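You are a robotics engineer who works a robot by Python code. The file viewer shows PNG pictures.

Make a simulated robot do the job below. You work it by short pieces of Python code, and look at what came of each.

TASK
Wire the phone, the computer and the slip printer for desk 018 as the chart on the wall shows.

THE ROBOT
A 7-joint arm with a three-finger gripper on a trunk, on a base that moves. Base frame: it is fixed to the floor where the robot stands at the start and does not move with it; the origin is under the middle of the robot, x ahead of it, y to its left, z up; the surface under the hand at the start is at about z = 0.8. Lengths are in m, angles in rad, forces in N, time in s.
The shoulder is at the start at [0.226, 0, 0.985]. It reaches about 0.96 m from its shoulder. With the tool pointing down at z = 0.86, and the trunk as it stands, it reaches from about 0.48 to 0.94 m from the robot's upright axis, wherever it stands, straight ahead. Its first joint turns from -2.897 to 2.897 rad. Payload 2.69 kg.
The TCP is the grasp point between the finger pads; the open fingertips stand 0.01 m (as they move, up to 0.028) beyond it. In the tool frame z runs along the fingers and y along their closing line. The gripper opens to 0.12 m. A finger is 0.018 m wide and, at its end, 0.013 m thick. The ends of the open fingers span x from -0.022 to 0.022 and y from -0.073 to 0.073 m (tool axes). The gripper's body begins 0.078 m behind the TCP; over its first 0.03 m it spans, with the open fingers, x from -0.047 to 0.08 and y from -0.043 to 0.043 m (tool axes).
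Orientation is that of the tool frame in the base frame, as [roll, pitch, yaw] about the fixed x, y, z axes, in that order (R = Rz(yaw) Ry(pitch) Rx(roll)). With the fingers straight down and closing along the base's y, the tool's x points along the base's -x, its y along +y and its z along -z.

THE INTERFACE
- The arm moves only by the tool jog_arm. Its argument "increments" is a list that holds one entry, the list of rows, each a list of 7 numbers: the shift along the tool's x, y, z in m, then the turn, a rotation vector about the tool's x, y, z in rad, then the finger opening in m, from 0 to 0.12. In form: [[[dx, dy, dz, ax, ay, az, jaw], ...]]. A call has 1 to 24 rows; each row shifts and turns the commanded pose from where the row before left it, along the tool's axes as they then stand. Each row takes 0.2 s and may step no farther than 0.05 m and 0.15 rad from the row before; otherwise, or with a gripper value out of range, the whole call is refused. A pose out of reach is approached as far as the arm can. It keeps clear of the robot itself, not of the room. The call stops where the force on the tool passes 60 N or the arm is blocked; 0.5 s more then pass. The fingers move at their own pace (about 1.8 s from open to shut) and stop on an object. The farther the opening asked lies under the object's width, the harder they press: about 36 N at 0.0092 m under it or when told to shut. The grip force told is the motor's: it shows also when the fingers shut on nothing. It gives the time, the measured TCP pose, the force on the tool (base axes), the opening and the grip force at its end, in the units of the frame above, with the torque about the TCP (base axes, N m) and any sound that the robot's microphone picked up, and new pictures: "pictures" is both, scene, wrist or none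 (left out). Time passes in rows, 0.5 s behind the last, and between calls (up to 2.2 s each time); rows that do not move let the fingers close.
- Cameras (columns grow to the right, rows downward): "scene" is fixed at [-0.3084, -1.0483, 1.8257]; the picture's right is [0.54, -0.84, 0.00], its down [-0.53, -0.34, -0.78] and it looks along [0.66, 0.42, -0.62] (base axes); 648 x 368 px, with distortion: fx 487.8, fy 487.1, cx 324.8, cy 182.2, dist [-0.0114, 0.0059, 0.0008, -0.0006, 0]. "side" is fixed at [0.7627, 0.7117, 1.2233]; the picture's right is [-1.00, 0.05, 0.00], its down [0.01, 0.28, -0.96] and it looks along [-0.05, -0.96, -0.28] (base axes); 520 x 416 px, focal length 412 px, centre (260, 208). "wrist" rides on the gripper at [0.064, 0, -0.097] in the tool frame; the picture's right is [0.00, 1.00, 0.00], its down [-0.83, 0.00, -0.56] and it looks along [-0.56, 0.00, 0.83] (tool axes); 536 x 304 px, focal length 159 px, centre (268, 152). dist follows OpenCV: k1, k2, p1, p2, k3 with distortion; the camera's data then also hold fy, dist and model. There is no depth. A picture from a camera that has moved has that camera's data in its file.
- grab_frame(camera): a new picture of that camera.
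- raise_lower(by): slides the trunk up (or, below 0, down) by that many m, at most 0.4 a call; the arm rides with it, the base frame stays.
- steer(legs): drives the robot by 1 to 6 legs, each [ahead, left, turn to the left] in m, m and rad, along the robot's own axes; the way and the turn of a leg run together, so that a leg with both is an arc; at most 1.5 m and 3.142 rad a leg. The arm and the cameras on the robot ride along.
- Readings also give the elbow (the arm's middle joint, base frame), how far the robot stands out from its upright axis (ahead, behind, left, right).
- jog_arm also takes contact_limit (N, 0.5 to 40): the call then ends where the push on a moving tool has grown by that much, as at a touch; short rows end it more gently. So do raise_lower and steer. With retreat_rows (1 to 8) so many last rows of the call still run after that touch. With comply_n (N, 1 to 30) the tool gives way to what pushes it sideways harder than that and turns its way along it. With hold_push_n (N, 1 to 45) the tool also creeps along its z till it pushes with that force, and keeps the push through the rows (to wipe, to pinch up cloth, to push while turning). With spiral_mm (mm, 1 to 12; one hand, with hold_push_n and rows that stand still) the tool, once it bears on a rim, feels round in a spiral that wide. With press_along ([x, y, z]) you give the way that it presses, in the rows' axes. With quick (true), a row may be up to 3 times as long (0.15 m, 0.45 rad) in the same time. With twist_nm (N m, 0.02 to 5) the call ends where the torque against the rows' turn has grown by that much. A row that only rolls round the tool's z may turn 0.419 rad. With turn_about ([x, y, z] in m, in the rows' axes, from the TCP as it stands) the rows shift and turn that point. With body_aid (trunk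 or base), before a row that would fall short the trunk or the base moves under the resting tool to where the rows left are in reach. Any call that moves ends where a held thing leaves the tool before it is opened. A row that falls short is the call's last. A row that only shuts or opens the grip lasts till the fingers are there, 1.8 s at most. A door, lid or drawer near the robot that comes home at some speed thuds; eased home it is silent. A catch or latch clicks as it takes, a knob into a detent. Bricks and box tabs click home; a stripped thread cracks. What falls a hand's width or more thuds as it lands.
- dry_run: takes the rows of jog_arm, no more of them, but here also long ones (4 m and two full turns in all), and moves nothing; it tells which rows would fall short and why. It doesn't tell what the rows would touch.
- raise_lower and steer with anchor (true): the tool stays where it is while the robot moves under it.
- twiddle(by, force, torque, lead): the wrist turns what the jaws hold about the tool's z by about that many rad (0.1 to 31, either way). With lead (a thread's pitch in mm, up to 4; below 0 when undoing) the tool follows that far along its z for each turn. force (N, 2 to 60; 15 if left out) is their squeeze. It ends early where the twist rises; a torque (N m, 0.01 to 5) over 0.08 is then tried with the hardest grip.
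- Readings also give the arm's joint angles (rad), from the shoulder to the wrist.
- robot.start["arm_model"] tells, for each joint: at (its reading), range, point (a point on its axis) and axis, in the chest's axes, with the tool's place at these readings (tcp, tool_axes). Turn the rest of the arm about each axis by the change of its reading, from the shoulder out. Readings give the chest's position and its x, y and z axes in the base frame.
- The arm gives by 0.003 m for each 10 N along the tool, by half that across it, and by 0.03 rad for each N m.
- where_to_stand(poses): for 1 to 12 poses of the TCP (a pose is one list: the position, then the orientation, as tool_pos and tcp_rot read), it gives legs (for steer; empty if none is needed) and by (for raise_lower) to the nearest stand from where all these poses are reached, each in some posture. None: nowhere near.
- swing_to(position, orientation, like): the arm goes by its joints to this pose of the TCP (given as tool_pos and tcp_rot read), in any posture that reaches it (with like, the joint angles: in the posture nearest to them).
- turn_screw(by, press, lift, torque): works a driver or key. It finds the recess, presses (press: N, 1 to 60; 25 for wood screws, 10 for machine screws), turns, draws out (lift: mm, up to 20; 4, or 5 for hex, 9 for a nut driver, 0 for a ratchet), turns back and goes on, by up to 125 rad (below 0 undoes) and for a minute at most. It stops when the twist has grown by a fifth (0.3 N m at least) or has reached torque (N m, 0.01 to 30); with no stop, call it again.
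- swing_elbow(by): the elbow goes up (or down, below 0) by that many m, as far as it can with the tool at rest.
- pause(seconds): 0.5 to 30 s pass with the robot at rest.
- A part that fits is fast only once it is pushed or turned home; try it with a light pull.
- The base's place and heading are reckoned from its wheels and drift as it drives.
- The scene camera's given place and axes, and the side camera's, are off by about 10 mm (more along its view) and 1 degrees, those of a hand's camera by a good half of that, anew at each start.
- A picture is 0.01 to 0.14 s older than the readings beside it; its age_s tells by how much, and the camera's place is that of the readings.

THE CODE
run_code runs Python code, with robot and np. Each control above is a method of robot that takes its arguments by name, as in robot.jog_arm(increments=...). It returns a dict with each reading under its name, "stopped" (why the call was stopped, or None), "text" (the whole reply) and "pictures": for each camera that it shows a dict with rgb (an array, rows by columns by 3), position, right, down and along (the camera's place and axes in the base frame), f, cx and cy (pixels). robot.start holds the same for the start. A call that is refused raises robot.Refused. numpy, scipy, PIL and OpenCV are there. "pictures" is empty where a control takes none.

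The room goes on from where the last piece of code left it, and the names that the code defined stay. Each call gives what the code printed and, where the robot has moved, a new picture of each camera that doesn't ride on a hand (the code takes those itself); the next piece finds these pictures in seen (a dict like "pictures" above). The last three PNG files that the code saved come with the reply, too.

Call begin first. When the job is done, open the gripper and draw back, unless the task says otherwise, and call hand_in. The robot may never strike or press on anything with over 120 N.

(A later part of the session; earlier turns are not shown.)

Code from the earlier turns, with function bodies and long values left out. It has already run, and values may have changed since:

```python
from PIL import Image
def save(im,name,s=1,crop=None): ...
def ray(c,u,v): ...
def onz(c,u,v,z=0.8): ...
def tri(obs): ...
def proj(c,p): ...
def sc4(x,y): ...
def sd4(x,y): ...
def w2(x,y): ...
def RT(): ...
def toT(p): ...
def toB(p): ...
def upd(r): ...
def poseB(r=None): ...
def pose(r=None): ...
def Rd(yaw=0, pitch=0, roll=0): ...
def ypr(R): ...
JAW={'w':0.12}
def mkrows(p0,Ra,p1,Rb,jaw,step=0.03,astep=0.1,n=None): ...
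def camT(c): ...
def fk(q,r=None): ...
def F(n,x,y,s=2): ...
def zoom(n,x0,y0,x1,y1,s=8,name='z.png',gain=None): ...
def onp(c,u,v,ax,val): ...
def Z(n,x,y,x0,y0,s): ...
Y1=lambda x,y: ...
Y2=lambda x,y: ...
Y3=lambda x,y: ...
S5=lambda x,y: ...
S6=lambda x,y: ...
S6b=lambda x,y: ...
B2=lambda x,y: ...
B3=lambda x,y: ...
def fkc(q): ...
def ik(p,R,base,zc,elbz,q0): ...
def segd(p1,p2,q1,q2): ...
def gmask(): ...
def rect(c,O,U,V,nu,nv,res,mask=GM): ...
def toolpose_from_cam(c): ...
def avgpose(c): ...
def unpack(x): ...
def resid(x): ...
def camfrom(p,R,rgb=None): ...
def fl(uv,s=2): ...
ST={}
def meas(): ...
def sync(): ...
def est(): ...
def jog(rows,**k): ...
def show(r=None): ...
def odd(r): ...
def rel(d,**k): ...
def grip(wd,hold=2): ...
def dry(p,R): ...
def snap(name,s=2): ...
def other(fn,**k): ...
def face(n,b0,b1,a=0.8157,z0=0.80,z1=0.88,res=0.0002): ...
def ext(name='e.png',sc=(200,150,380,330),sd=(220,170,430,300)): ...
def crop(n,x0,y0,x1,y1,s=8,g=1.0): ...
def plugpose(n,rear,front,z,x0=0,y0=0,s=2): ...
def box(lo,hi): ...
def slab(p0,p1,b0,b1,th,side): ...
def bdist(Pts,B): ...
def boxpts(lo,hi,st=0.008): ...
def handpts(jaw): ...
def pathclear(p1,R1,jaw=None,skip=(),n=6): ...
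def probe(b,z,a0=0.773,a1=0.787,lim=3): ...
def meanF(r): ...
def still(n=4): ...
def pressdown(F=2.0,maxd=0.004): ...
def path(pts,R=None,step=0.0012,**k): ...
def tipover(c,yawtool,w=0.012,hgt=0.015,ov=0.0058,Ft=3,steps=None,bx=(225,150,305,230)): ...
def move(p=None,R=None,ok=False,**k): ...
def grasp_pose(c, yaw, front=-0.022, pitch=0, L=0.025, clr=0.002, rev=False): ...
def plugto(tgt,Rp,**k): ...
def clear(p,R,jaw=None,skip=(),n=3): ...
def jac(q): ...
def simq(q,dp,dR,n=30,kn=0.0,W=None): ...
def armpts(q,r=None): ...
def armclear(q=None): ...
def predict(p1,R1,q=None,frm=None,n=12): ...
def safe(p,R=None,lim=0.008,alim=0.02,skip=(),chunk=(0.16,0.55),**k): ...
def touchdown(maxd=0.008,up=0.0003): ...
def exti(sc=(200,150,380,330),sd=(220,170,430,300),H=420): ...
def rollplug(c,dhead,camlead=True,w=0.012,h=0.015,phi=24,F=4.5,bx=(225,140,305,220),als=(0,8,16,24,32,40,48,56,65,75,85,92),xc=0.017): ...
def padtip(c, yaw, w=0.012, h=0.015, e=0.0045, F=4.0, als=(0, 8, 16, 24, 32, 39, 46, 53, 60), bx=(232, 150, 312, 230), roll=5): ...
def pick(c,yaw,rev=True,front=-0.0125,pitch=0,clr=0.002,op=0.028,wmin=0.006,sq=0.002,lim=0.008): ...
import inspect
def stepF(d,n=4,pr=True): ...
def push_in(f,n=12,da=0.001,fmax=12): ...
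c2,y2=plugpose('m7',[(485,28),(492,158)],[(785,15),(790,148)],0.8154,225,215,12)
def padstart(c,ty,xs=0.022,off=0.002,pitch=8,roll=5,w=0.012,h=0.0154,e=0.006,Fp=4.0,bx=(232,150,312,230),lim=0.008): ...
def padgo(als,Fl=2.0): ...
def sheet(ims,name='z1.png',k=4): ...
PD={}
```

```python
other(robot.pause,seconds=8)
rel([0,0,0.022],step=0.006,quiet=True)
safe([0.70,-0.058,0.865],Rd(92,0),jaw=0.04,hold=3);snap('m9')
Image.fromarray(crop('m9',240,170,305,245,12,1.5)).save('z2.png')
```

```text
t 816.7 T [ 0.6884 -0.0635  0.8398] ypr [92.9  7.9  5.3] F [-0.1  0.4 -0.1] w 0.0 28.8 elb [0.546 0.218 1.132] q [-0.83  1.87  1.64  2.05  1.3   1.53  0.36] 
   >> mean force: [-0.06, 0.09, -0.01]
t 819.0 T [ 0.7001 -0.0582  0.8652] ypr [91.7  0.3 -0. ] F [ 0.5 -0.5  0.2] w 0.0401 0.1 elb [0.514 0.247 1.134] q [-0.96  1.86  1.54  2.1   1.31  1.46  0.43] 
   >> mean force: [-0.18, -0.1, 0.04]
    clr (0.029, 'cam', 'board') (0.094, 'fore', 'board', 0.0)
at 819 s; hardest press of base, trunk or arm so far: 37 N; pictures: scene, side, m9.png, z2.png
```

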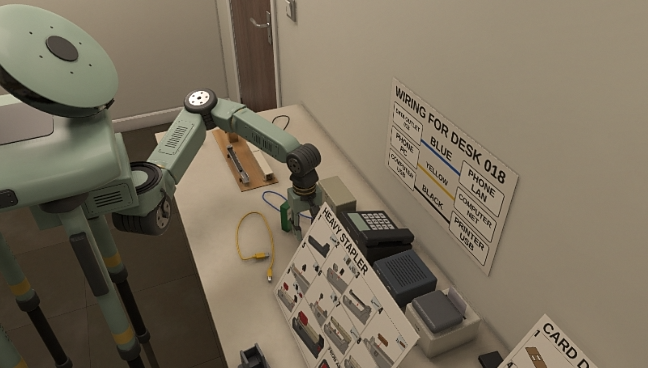

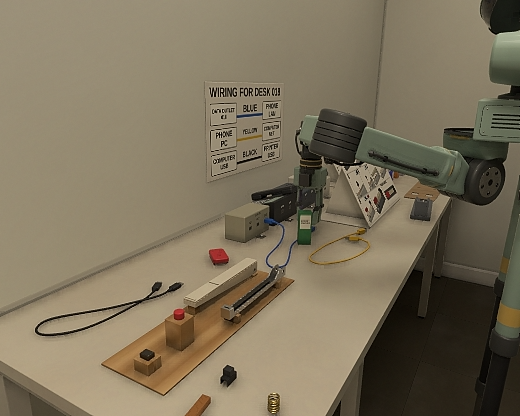

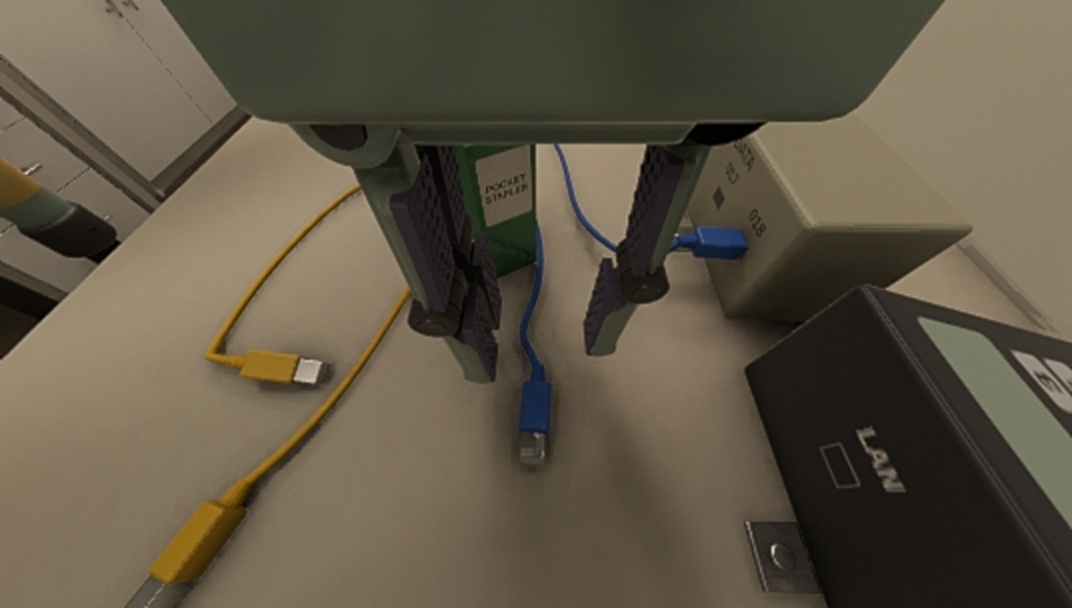

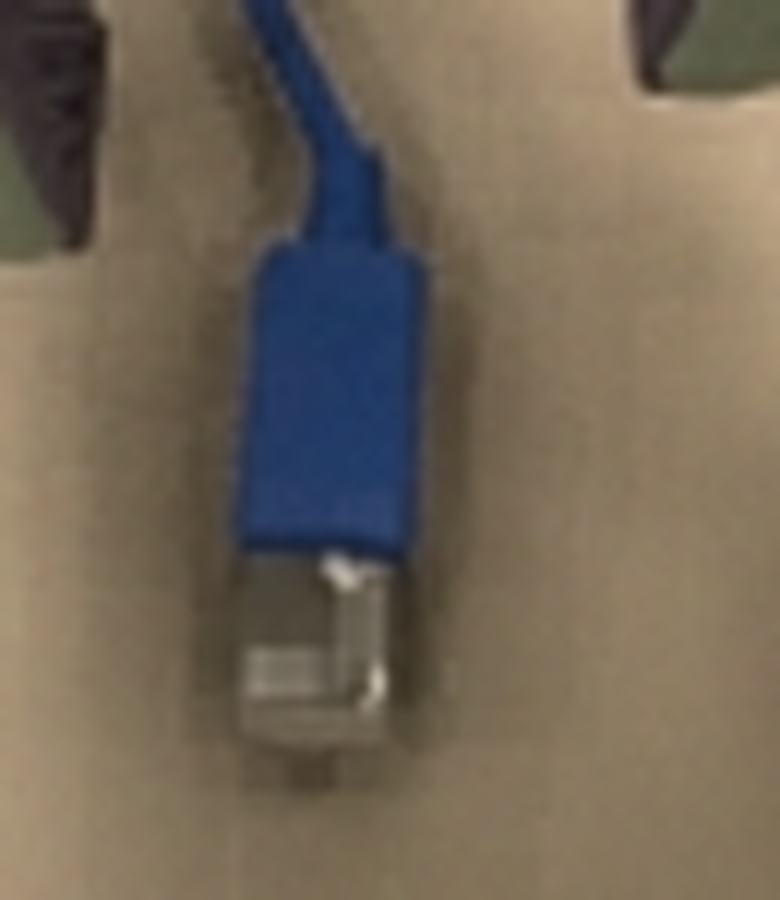

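```python
c2,y2=plugpose('m9',[(258,248),(428,255)],[(238,545),(412,555)],0.812,240,170,12)
p,R=pick(c2,y2,rev=True,op=0.03,sq=0.006)
```

```text
rear [ 0.6986 -0.0702  0.812 ] front [ 0.6981 -0.095   0.812 ] len 0.0247 yaw -91.2 widths 0.0149 0.014
t 821.4 T [ 0.7001 -0.082   0.8288] ypr [88.6  0.2 -0.1] F [ 0.4 -0.8 -0.5] w 0.0218 0.2 elb [0.534 0.235 1.119] q [-0.88  1.82  1.61  2.11  1.38  1.41  0.41] 
   >> mean force: [-0.23, -0.26, -0.01]
t 822.6 T [ 0.7001 -0.082   0.8288] ypr [88.6  0.2 -0.1] F [ 0.1 -0.2 -0.3] w 0.0153 30.0 elb [0.534 0.235 1.119] q [-0.88  1.82  1.61  2.11  1.38  1.41  0.41] 
   >> mean force: [-0.1, 0.11, -0.19]
at 823 s; hardest press of base, trunk or arm so far: 37 N; pictures: scene, side, g.png
```

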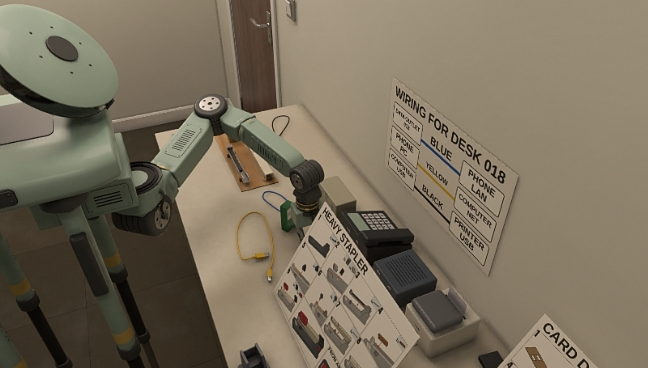

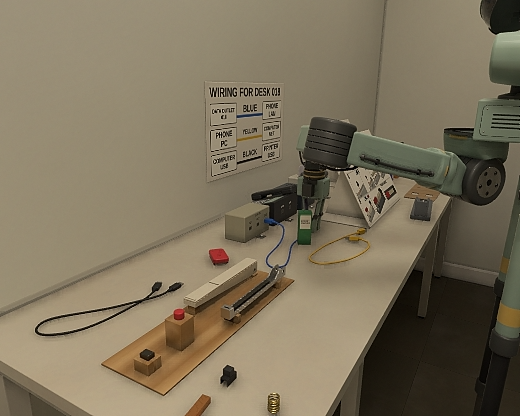

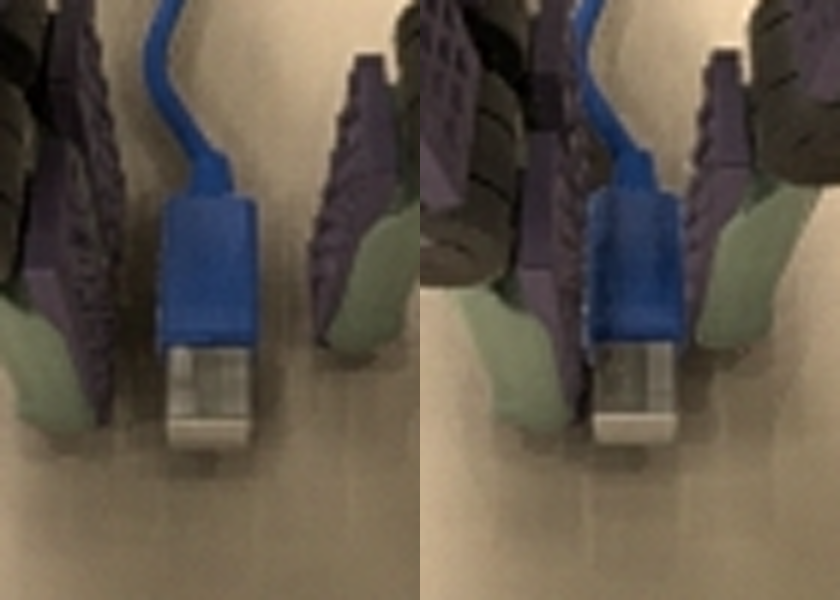

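```python
rel([0,0,0.005],quiet=True)
safe([0.725,-0.095,0.834],Rd(130,0),step=0.01,quiet=True)
safe([0.75,-0.09,0.834],Rd(170,0),step=0.01,quiet=True)
safe([0.757,-0.08,0.834],Rd(205,0),step=0.01)
move([0.757,-0.08,0.8290],step=0.003,hold=3);snap('n0')
```

```text
t 830.6 T [ 0.7563 -0.0803  0.8331] ypr [-155.4   -0.1   -0.1] F [0.4 0.4 0.2] w 0.0153 29.8 elb [0.548 0.21  1.146] q [-0.8   1.91  1.71  1.91  1.29  1.34 -1.47] 
    clr (0.03, 'body', 'phone') (0.078, 'fore', 'board', 0.0)
t 831.7 T [ 0.7571 -0.0813  0.8294] ypr [-155.4   -0.    -0.1] F [-1.3 -0.2  2.6] w 0.0153 29.4 elb [0.548 0.206 1.142] q [-0.79  1.9   1.72  1.91  1.3   1.33 -1.47] 
   >> mean force: [-0.45, 0.54, 3.27]
at 832 s; hardest press of base, trunk or arm so far: 37 N; pictures: scene, side, n0.png
```

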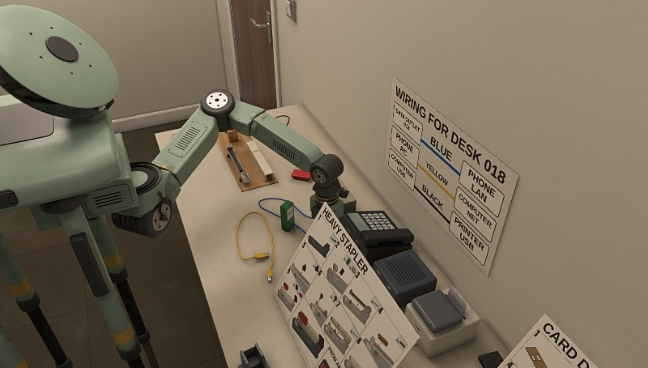

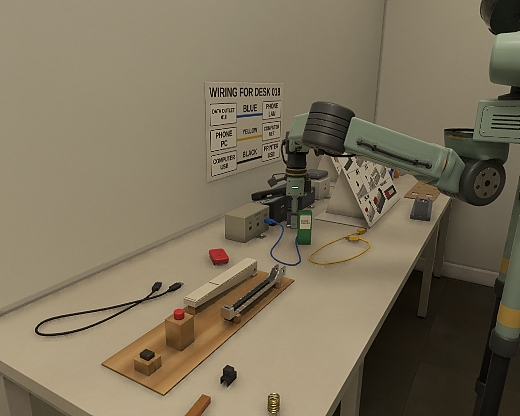

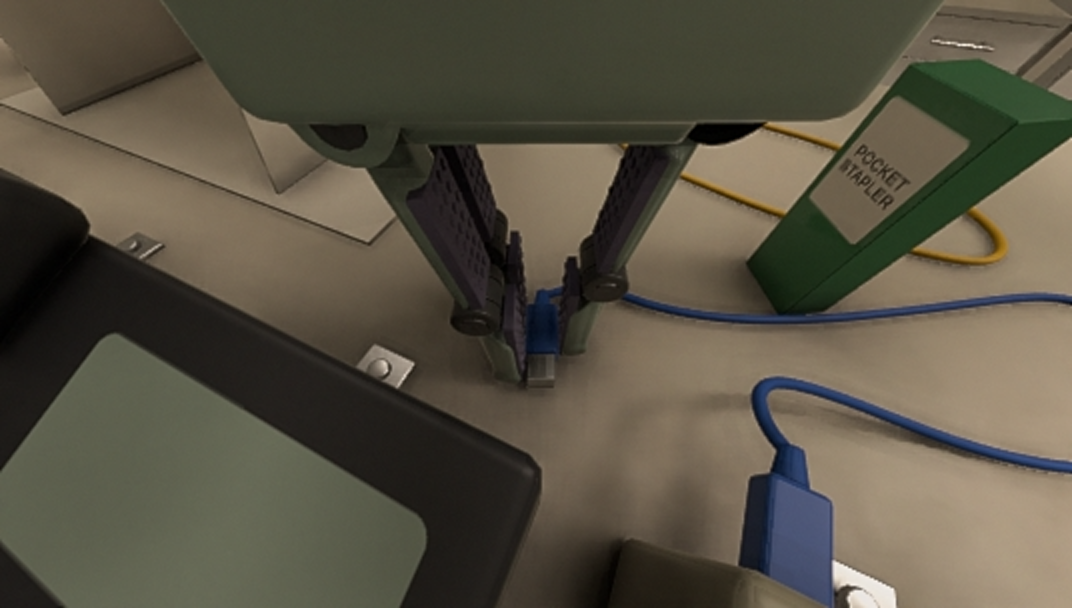

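```python
rel([0,0,0.0007],quiet=True)
other(robot.pause,seconds=15)
for w in (0.012,0.016,0.02,0.025,0.032): grip(w,1)
snap('n1',0)
rel([0,0,0.025],step=0.008,quiet=True);snap('n2',0)
Image.fromarray(np.hstack([crop(n,225,120,315,230,6,1.7) for n in('n1','n2')])).save('g.png')
safe([0.745,-0.07,0.89],Rd(205,0),quiet=True)
safe([0.745,-0.07,0.89],Rd(100,0),quiet=True)
safe([0.765,-0.08,0.89],Rd(0,0),quiet=True)
safe([0.775,-0.08,0.865],Rd(0,0),jaw=0.04,hold=3);snap('n3')
```

```text
t 847.0 T [ 0.7573 -0.0813  0.8294] ypr [-155.3   -0.1    0. ] F [-0.2  0.1  2.9] w 0.0153 29.7 elb [0.548 0.206 1.142] q [-0.79  1.9   1.72  1.91  1.3   1.33 -1.47] 
   >> mean force: [-0.11, 0.22, 2.63]
t 847.6 T [ 0.757  -0.0811  0.8302] ypr [-154.9   -0.    -0. ] F [-0.2  0.2  2.6] w 0.0153 8.4 elb [0.551 0.207 1.138] q [-0.8   1.89  1.71  1.91  1.31  1.34 -1.48] 
   >> mean force: [0.25, 0.64, 2.57]
t 848.6 T [ 0.7572 -0.0806  0.8293] ypr [-154.9   -0.    -0. ] F [-0.1  0.9  0.3] w 0.0156 0.8 elb [0.551 0.207 1.138] q [-0.8   1.89  1.71  1.91  1.31  1.34 -1.48] 
   >> mean force: [0.16, 0.1, 0.66]
t 849.4 T [ 0.7572 -0.0806  0.8294] ypr [-154.9   -0.    -0. ] F [-0.2  0.5  0.3] w 0.0196 0.0 elb [0.551 0.207 1.138] q [-0.8   1.89  1.71  1.91  1.31  1.34 -1.48] 
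   >> mean force: [-0.05, -0.14, 0.08]
t 850.2 T [ 0.7572 -0.0806  0.8294] ypr [-154.9   -0.    -0. ] F [-0.6  0.1 -0.4] w 0.0242 0.1 elb [0.551 0.207 1.138] q [-0.8   1.89  1.71  1.91  1.31  1.34 -1.48] 
   >> mean force: [0.18, -0.19, -0.14]
t 851.0 T [ 0.7572 -0.0806  0.8294] ypr [-154.9   -0.    -0. ] F [ 0.1  0.4 -0.4] w 0.0317 0.1 elb [0.551 0.207 1.138] q [-0.8   1.89  1.71  1.91  1.31  1.34 -1.48] 
   >> mean force: [0.0, -0.01, -0.13]
t 865.0 T [ 0.7755 -0.0802  0.8648] ypr [0.2 0.  0.1] F [ 0.9 -0.7  0.4] w 0.0393 0.1 elb [0.566 0.212 1.059] q [-0.77  1.63  1.44  1.83  1.48  1.68  2.09] 
   >> mean force: [0.58, -0.26, -0.41]
    clr (0.019, 'fing', 'phone') (0.092, 'fore', 'board', 0.0)
at 865 s; hardest press of base, trunk or arm so far: 37 N; pictures: scene, side, g.png, n3.png
```

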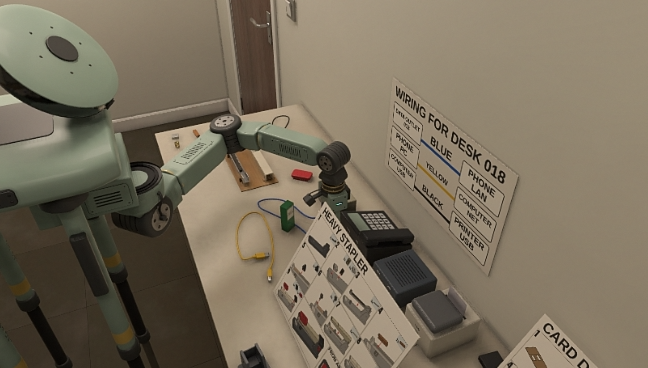

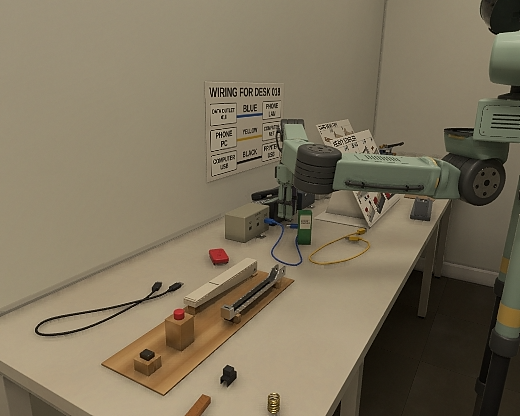

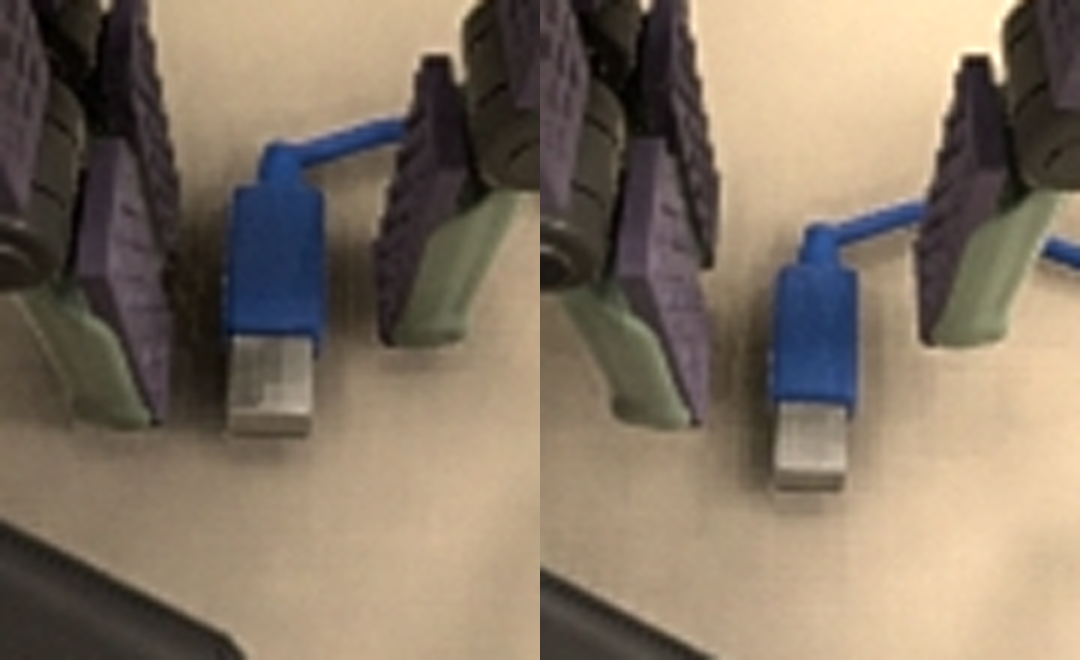

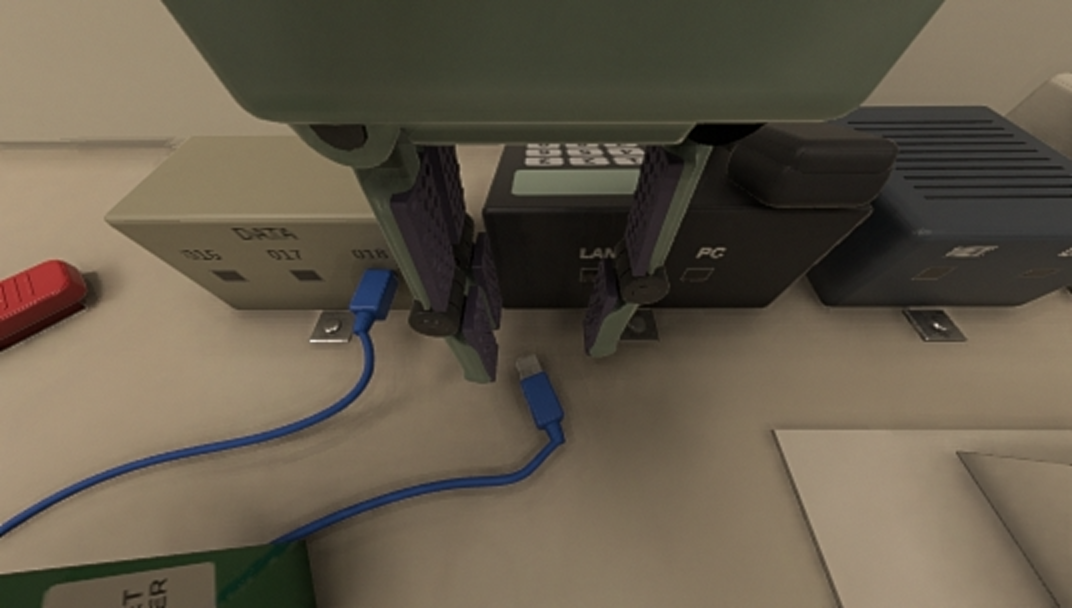

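```python
Image.fromarray(crop('n3',245,165,305,230,14,1.6)).save('z2.png')
```

```text
at 865 s; hardest press of base, trunk or arm so far: 37 N; pictures: z2.png
```

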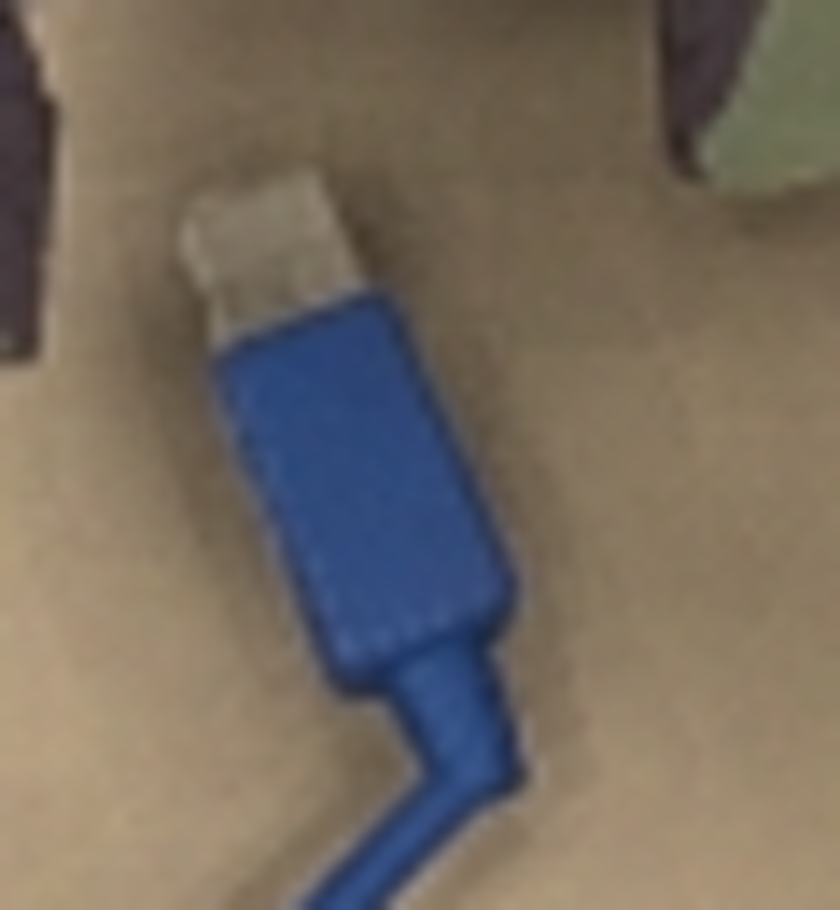

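```python
c2,y2=plugpose('n3',[(335,668),(518,595)],[(215,355),(388,288)],0.812,245,165,14)
p,R=grasp_pose(c2,y2,front=-0.0225)
print(p)
safe(p+[0,0,0.03],R,jaw=0.052,quiet=True);safe(p,R,step=0.008,hold=2);snap('g0',0)
ims=[crop('g0',215,120,320,230,4,1.7)]
for w in (0.036,0.026,0.018):
    grip(w,0);snap('g0',0);ims.append(crop('g0',215,120,320,230,4,1.7))
r=grip(0.004,2);snap('g1',0);ims.append(crop('g1',215,120,320,230,4,1.7))
sheet(ims,'g.png',3)
```

```text
rear [ 0.7438 -0.0852  0.812 ] front [ 0.7663 -0.0761  0.812 ] len 0.0243 yaw 22.2 widths 0.0138 0.0141
[ 0.7458 -0.0844  0.83  ]
t 867.5 T [ 0.7462 -0.0837  0.831 ] ypr [22.  -0.  -0.1] F [0.8 0.6 3.9] w 0.0516 0.5 elb [0.554 0.224 1.038] q [-0.82  1.6   1.48  1.95  1.51  1.64  1.64] 
   >> mean force: [0.67, -0.65, 3.52]
    clr (0.035, 'body', 'phone') (0.072, 'fore', 'board', 0.0)
t 868.3 T [ 0.7454 -0.0832  0.831 ] ypr [22.4 -0.1  0.4] F [-1.1  1.6  5. ] w 0.0359 1.1 elb [0.558 0.22  1.04 ] q [-0.81  1.6   1.49  1.94  1.51  1.64  1.63] 
   >> mean force: [0.81, 1.14, 4.88]
t 868.9 T [ 0.7455 -0.0846  0.8304] ypr [22.5 -0.2  0.7] F [-0.1  2.   4.5] w 0.0267 1.2 elb [0.56  0.217 1.043] q [-0.8   1.6   1.49  1.94  1.51  1.65  1.63] 
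   >> mean force: [0.55, 2.25, 4.83]
t 869.6 T [ 0.7464 -0.0835  0.8304] ypr [22.4  0.2  0.5] F [1.1 1.9 5.8] w 0.0184 2.0 elb [0.557 0.225 1.043] q [-0.81  1.6   1.49  1.94  1.51  1.64  1.63] 
   >> mean force: [0.35, 1.93, 5.02]
t 870.8 T [ 0.7457 -0.0845  0.8309] ypr [22.4 -0.2  0. ] F [0.  0.5 3.3] w 0.0119 21.9 elb [0.559 0.225 1.038] q [-0.81  1.6   1.49  1.94  1.51  1.64  1.64] 
   >> mean force: [0.51, 1.35, 3.58]
at 871 s; hardest press of base, trunk or arm so far: 37 N; pictures: scene, side, g.png
```

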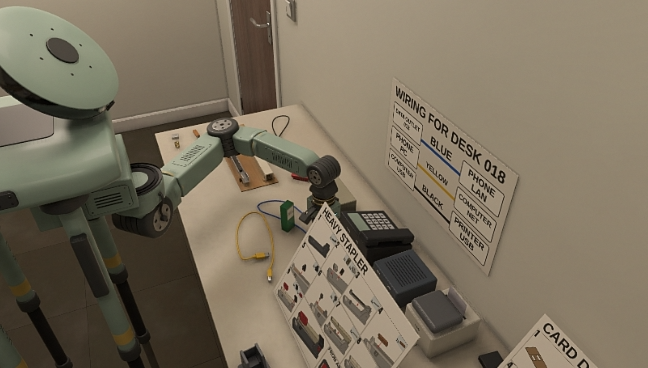

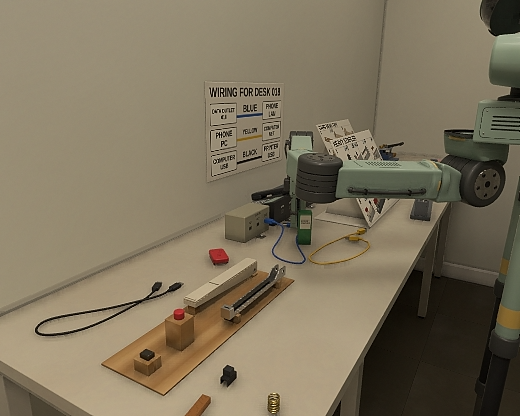

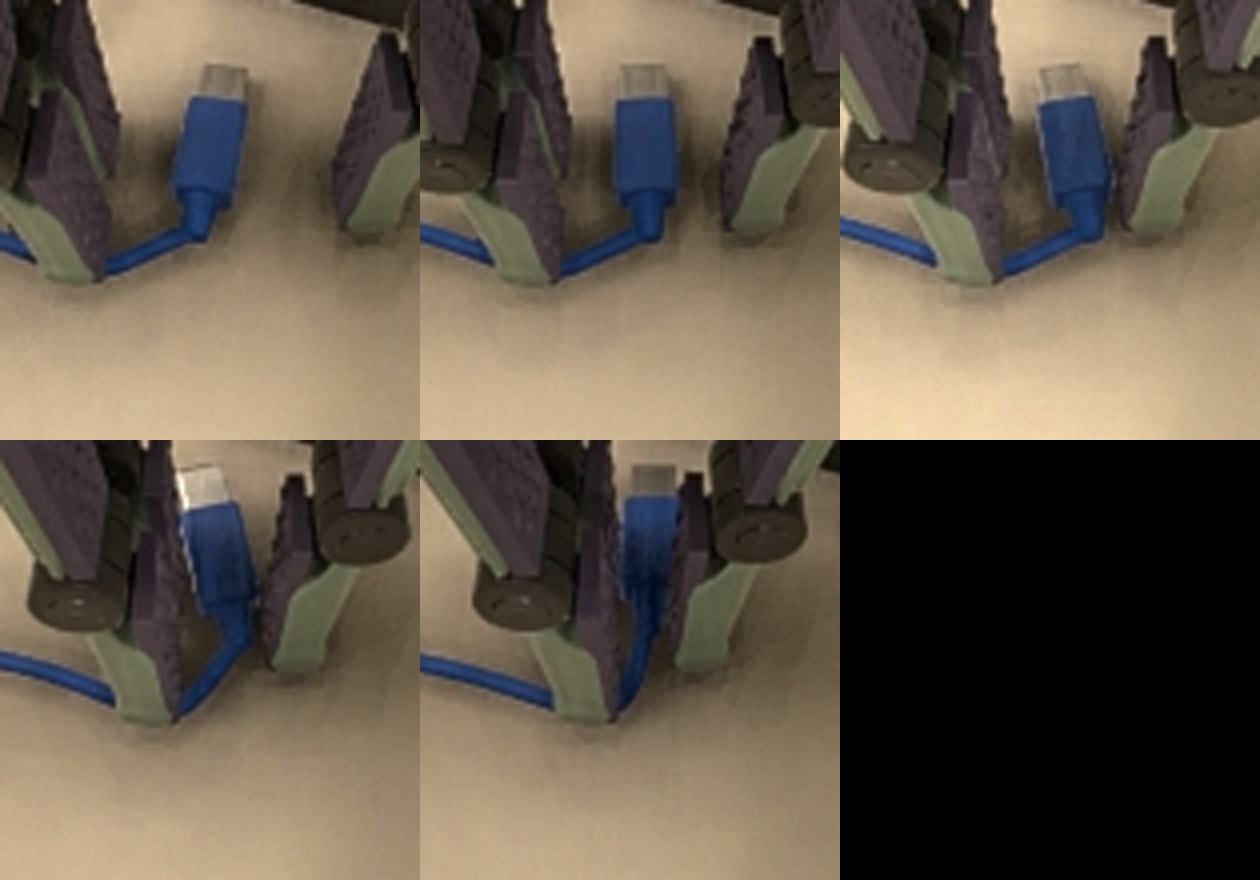

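```python
rel([0,0,0.002],quiet=True,hold=2)
other(robot.pause,seconds=8)
for w in (0.012,0.018,0.026): grip(w,0)
rel([0,0,0.02],step=0.006,quiet=True)
safe([0.77,-0.075,0.862],Rd(22,0),jaw=0.04,hold=3);snap('n4')
Image.fromarray(crop('n4',230,150,305,235,11,1.6)).save('z2.png')
```

```text
t 871.5 T [ 0.7462 -0.0837  0.8318] ypr [22.4 -0.1 -0.1] F [-0.  -1.2 -0.1] w 0.0119 22.2 elb [0.556 0.222 1.043] q [-0.82  1.6   1.48  1.95  1.51  1.64  1.63] 
   >> mean force: [0.07, -0.39, 0.15]
t 879.5 T [ 0.7462 -0.0837  0.8318] ypr [22.4 -0.1 -0.1] F [-0.3  0.1  0.5] w 0.0119 21.0 elb [0.556 0.222 1.043] q [-0.82  1.6   1.48  1.94  1.51  1.64  1.63] 
   >> mean force: [0.05, -0.05, -0.09]
t 880.4 T [ 0.7461 -0.0836  0.8321] ypr [22.4 -0.1 -0.1] F [-0.5 -0.2  0.1] w 0.015 10.1 elb [0.556 0.222 1.043] q [-0.82  1.6   1.48  1.94  1.51  1.64  1.63] 
   >> mean force: [0.18, -0.02, 0.2]
t 881.0 T [ 0.7462 -0.0837  0.8321] ypr [22.4 -0.1 -0.1] F [0.1 0.2 0.1] w 0.0176 0.1 elb [0.556 0.222 1.043] q [-0.82  1.6   1.48  1.94  1.51  1.64  1.63] 
   >> mean force: [-0.07, -0.02, 0.08]
t 881.6 T [ 0.7463 -0.084   0.8323] ypr [22.3 -0.1 -0.1] F [ 1.1 -0.1 -0.4] w 0.0255 0.1 elb [0.556 0.222 1.043] q [-0.81  1.6   1.48  1.94  1.51  1.64  1.63] 
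   >> mean force: [-0.08, 0.07, 0.01]
t 883.6 T [ 0.7706 -0.0757  0.8626] ypr [21.9  0.2  0.3] F [0.3 0.8 0. ] w 0.0396 0.1 elb [0.56  0.215 1.057] q [-0.79  1.64  1.44  1.85  1.47  1.68  1.71] 
   >> mean force: [0.82, -0.04, 0.08]
    clr (0.025, 'fing', 'phone') (0.091, 'fore', 'board', 0.0)
at 884 s; hardest press of base, trunk or arm so far: 37 N; pictures: scene, side, n4.png, z2.png
```

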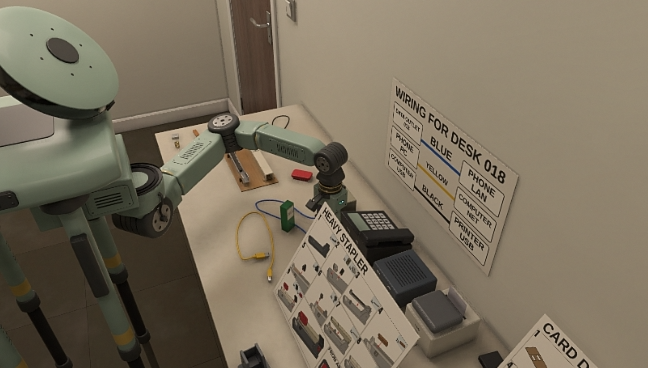

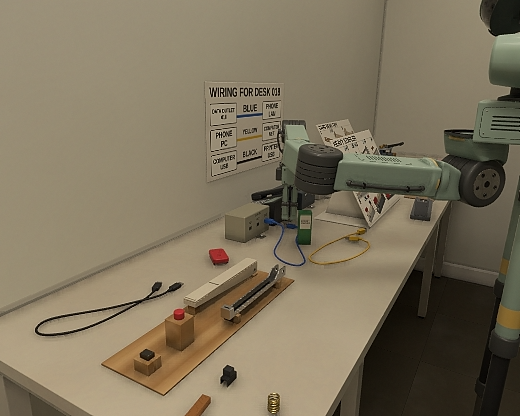

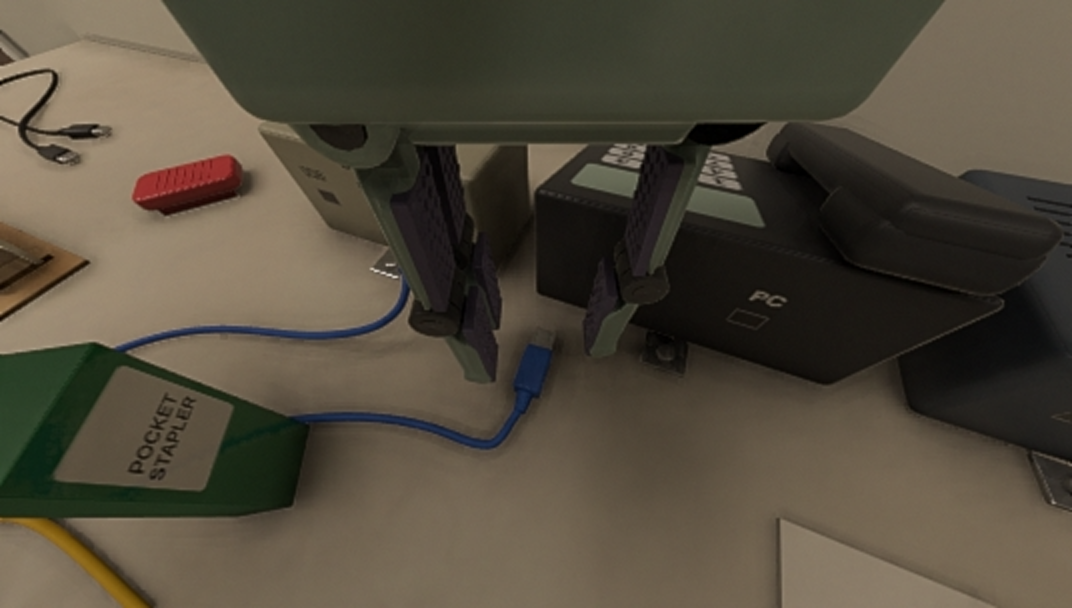

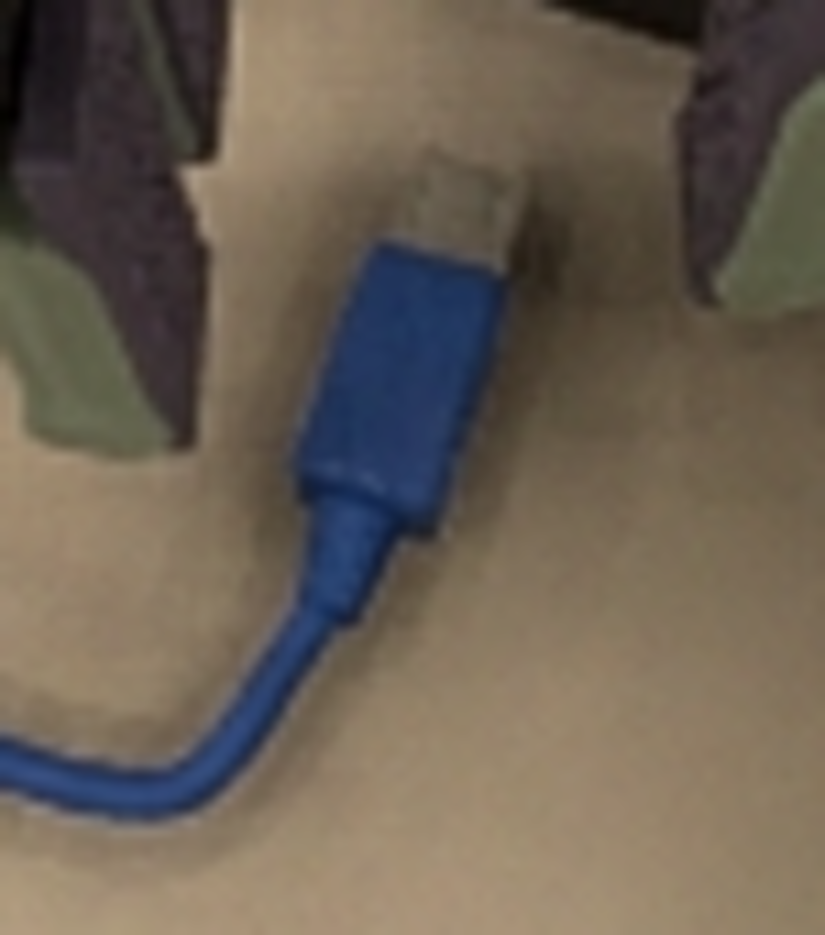

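```python
c2,y2=plugpose('n4',[(298,462),(440,502)],[(375,240),(510,275)],0.812,230,150,11)
p,R=pick(c2,y2,rev=False,front=-0.0225,op=0.028,sq=0.004)
```

```text
rear [ 0.7528 -0.0748  0.812 ] front [ 0.7766 -0.0725  0.812 ] len 0.0240 yaw 5.5 widths 0.0138 0.014
t 886.6 T [ 0.7548 -0.0744  0.8303] ypr [5.6 0.3 0. ] F [0.  0.9 0. ] w 0.0201 0.1 elb [0.555 0.225 1.037] q [-0.82  1.6   1.49  1.92  1.52  1.64  1.96] 
   >> mean force: [0.03, 0.06, -0.27]
t 888.0 T [ 0.7548 -0.0744  0.8303] ypr [5.6 0.3 0. ] F [ 0.4 -0.1  0.7] w 0.0153 36.3 elb [0.555 0.225 1.037] q [-0.82  1.6   1.49  1.92  1.52  1.64  1.96] 
   >> mean force: [0.06, 0.1, 0.1]
at 888 s; hardest press of base, trunk or arm so far: 37 N; pictures: scene, side, g.png
```

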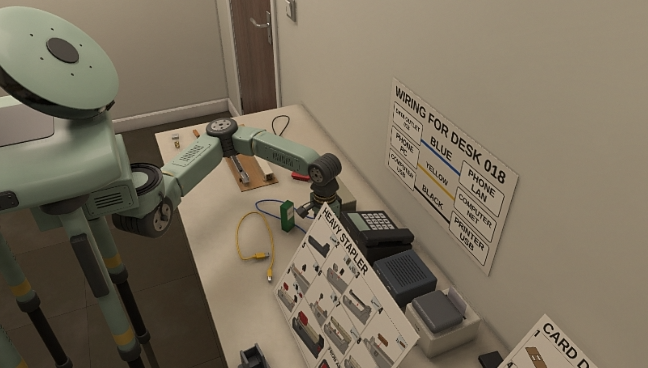

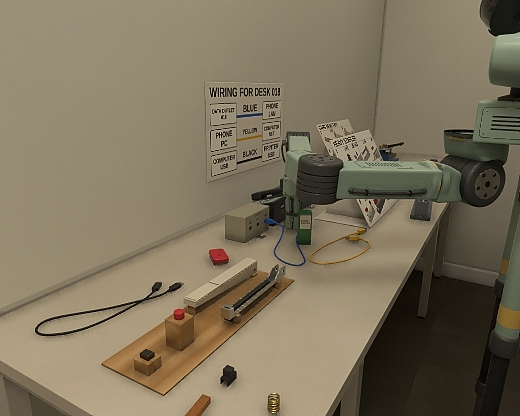

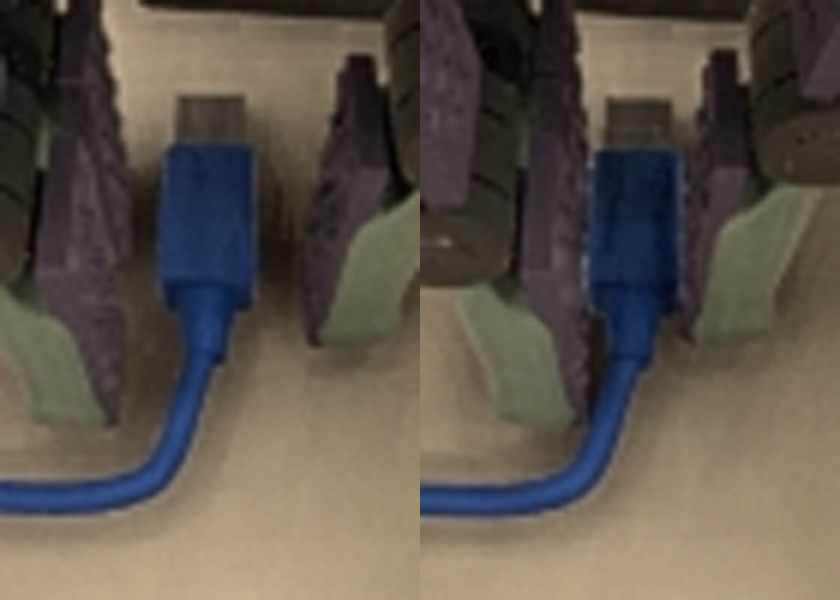

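```python
rel([0,0,0.02],step=0.01,quiet=True)
safe([0.765,-0.108,0.862],Rd(0,0),step=0.015,hold=3);snap('n5')
move([0.775,-0.108,0.862],Rd(0,0),step=0.004,hold=3);snap('n6',0)
Image.fromarray(np.hstack([crop(n,250,115,295,175,12,2.6) for n in('n5','n6')])).save('z1.png')
```

```text
t 890.3 T [ 0.7633 -0.1076  0.8627] ypr [-0.2 -0.2 -0. ] F [ 0.6  0.5 -0.8] w 0.0153 36.3 elb [0.575 0.2   1.058] q [-0.73  1.64  1.44  1.85  1.46  1.68  2.03] 
   >> mean force: [-0.27, -0.02, -0.09]
    clr (0.029, 'fing', 'phone') (0.065, 'fore', 'board', 0.0)
t 891.6 T [ 0.775  -0.1068  0.8614] ypr [-0.1 -0.3 -0. ] F [-0.3  0.3  0.4] w 0.0153 36.1 elb [0.582 0.195 1.054] q [-0.71  1.64  1.44  1.81  1.47  1.68  2.05] 
   >> mean force: [0.35, 0.42, -0.32]
at 892 s; hardest press of base, trunk or arm so far: 37 N; pictures: scene, side, n5.png, z1.png
```

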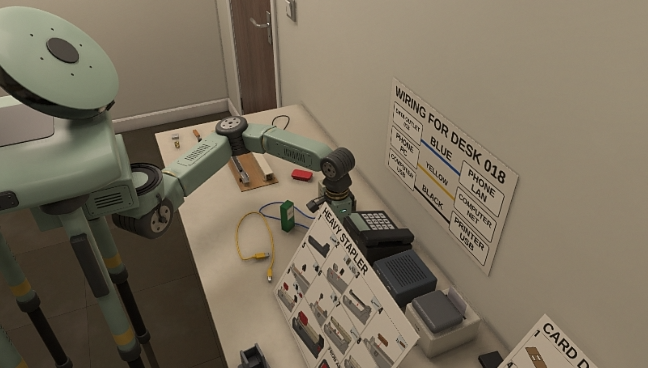

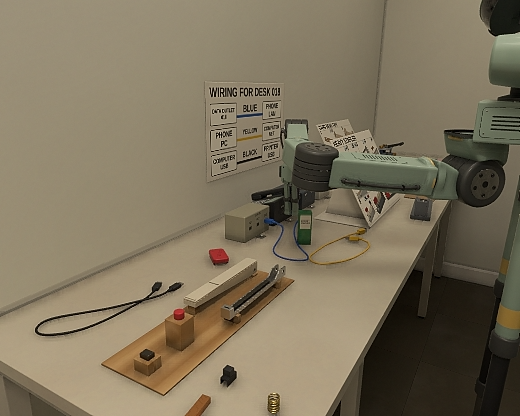

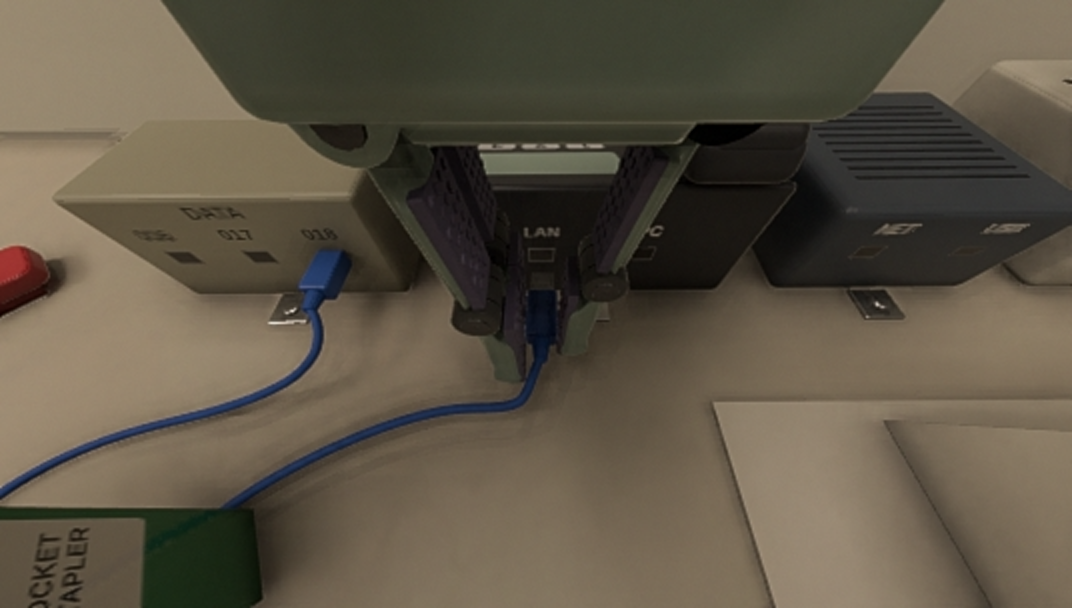

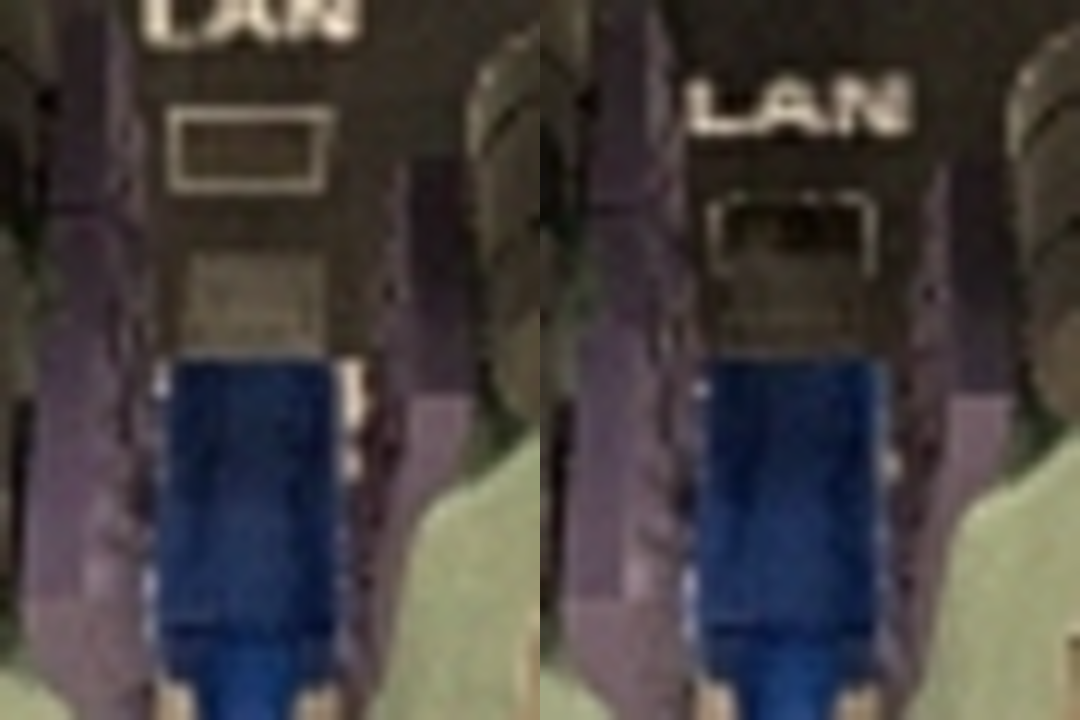

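```python
def approach(a1,lim=3):
    p0,Ra=est()
    r=jog(mkrows(p0,Ra,np.array([a1,p0[1],p0[2]]),Ra,JAW['w'],0.001),contact_limit=lim);show(r);return r
def push_in(f,n=12,da=0.001,fmax=12):
    heard=False
    for i in range(n):
        db=np.clip(f[1]/6600*0.8,-0.0004,0.0004) if abs(f[1])>0.7 else 0
        dz=np.clip(f[2]/3300*0.8,-0.0006,0.0006) if abs(f[2])>0.5 else 0
        f,r=stepF([da,db,dz])
        heard|='heard' in r['text']
        if f[0]<-fmax or r['stopped'] or (heard and f[0]<-14): break
    return f,r
approach(0.786);snap('n7',0)
f=still();f,r=push_in(f,6,da=0.0008,fmax=6);snap('n8',0)
Image.fromarray(np.hstack([crop(n,250,115,295,175,12,2.6) for n in('n7','n8')])).save('z1.png')
```

```text
t 893.8 T [ 0.7799 -0.1077  0.863 ] ypr [-0.2 -0.2  0. ] F [-0.5  1.3  0.5] w 0.0153 36.3 elb [0.583 0.192 1.058] q [-0.7   1.64  1.45  1.79  1.47  1.68  2.06] STOP stopped in row 8: the force on the tool changed by as much as was asked; the commanded pose now lies on the row's line, as far along as the tool got
   >> stopped in row 8: the force on the tool changed by as much as was asked; the commanded pose now lies on the row's line, as far along as the tool got
   [0.0008 0.     0.    ] [ 0.7805 -0.1077  0.8631] [-1.5  1.7  0.3] [] None
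   [0.0008 0.0002 0.    ] [ 0.7801 -0.1081  0.8623] [-2.3  2.   0.1] [] None
   [0.0008 0.0002 0.    ] [ 0.7803 -0.108   0.8623] [-2.5  2.1  0.1] [] None
   [0.0008 0.0003 0.    ] [ 0.7813 -0.1073  0.8625] [-2.6  1.   0. ] [] None
   [0.0008 0.0001 0.    ] [ 0.7826 -0.1072  0.8627] [-3.8  1.5  0.2] [] None
   [0.0008 0.0002 0.    ] [ 0.7826 -0.1072  0.8627] [-3.5  1.2  0.1] [] None
at 901 s; hardest press of base, trunk or arm so far: 37 N; pictures: scene, side, z1.png
```

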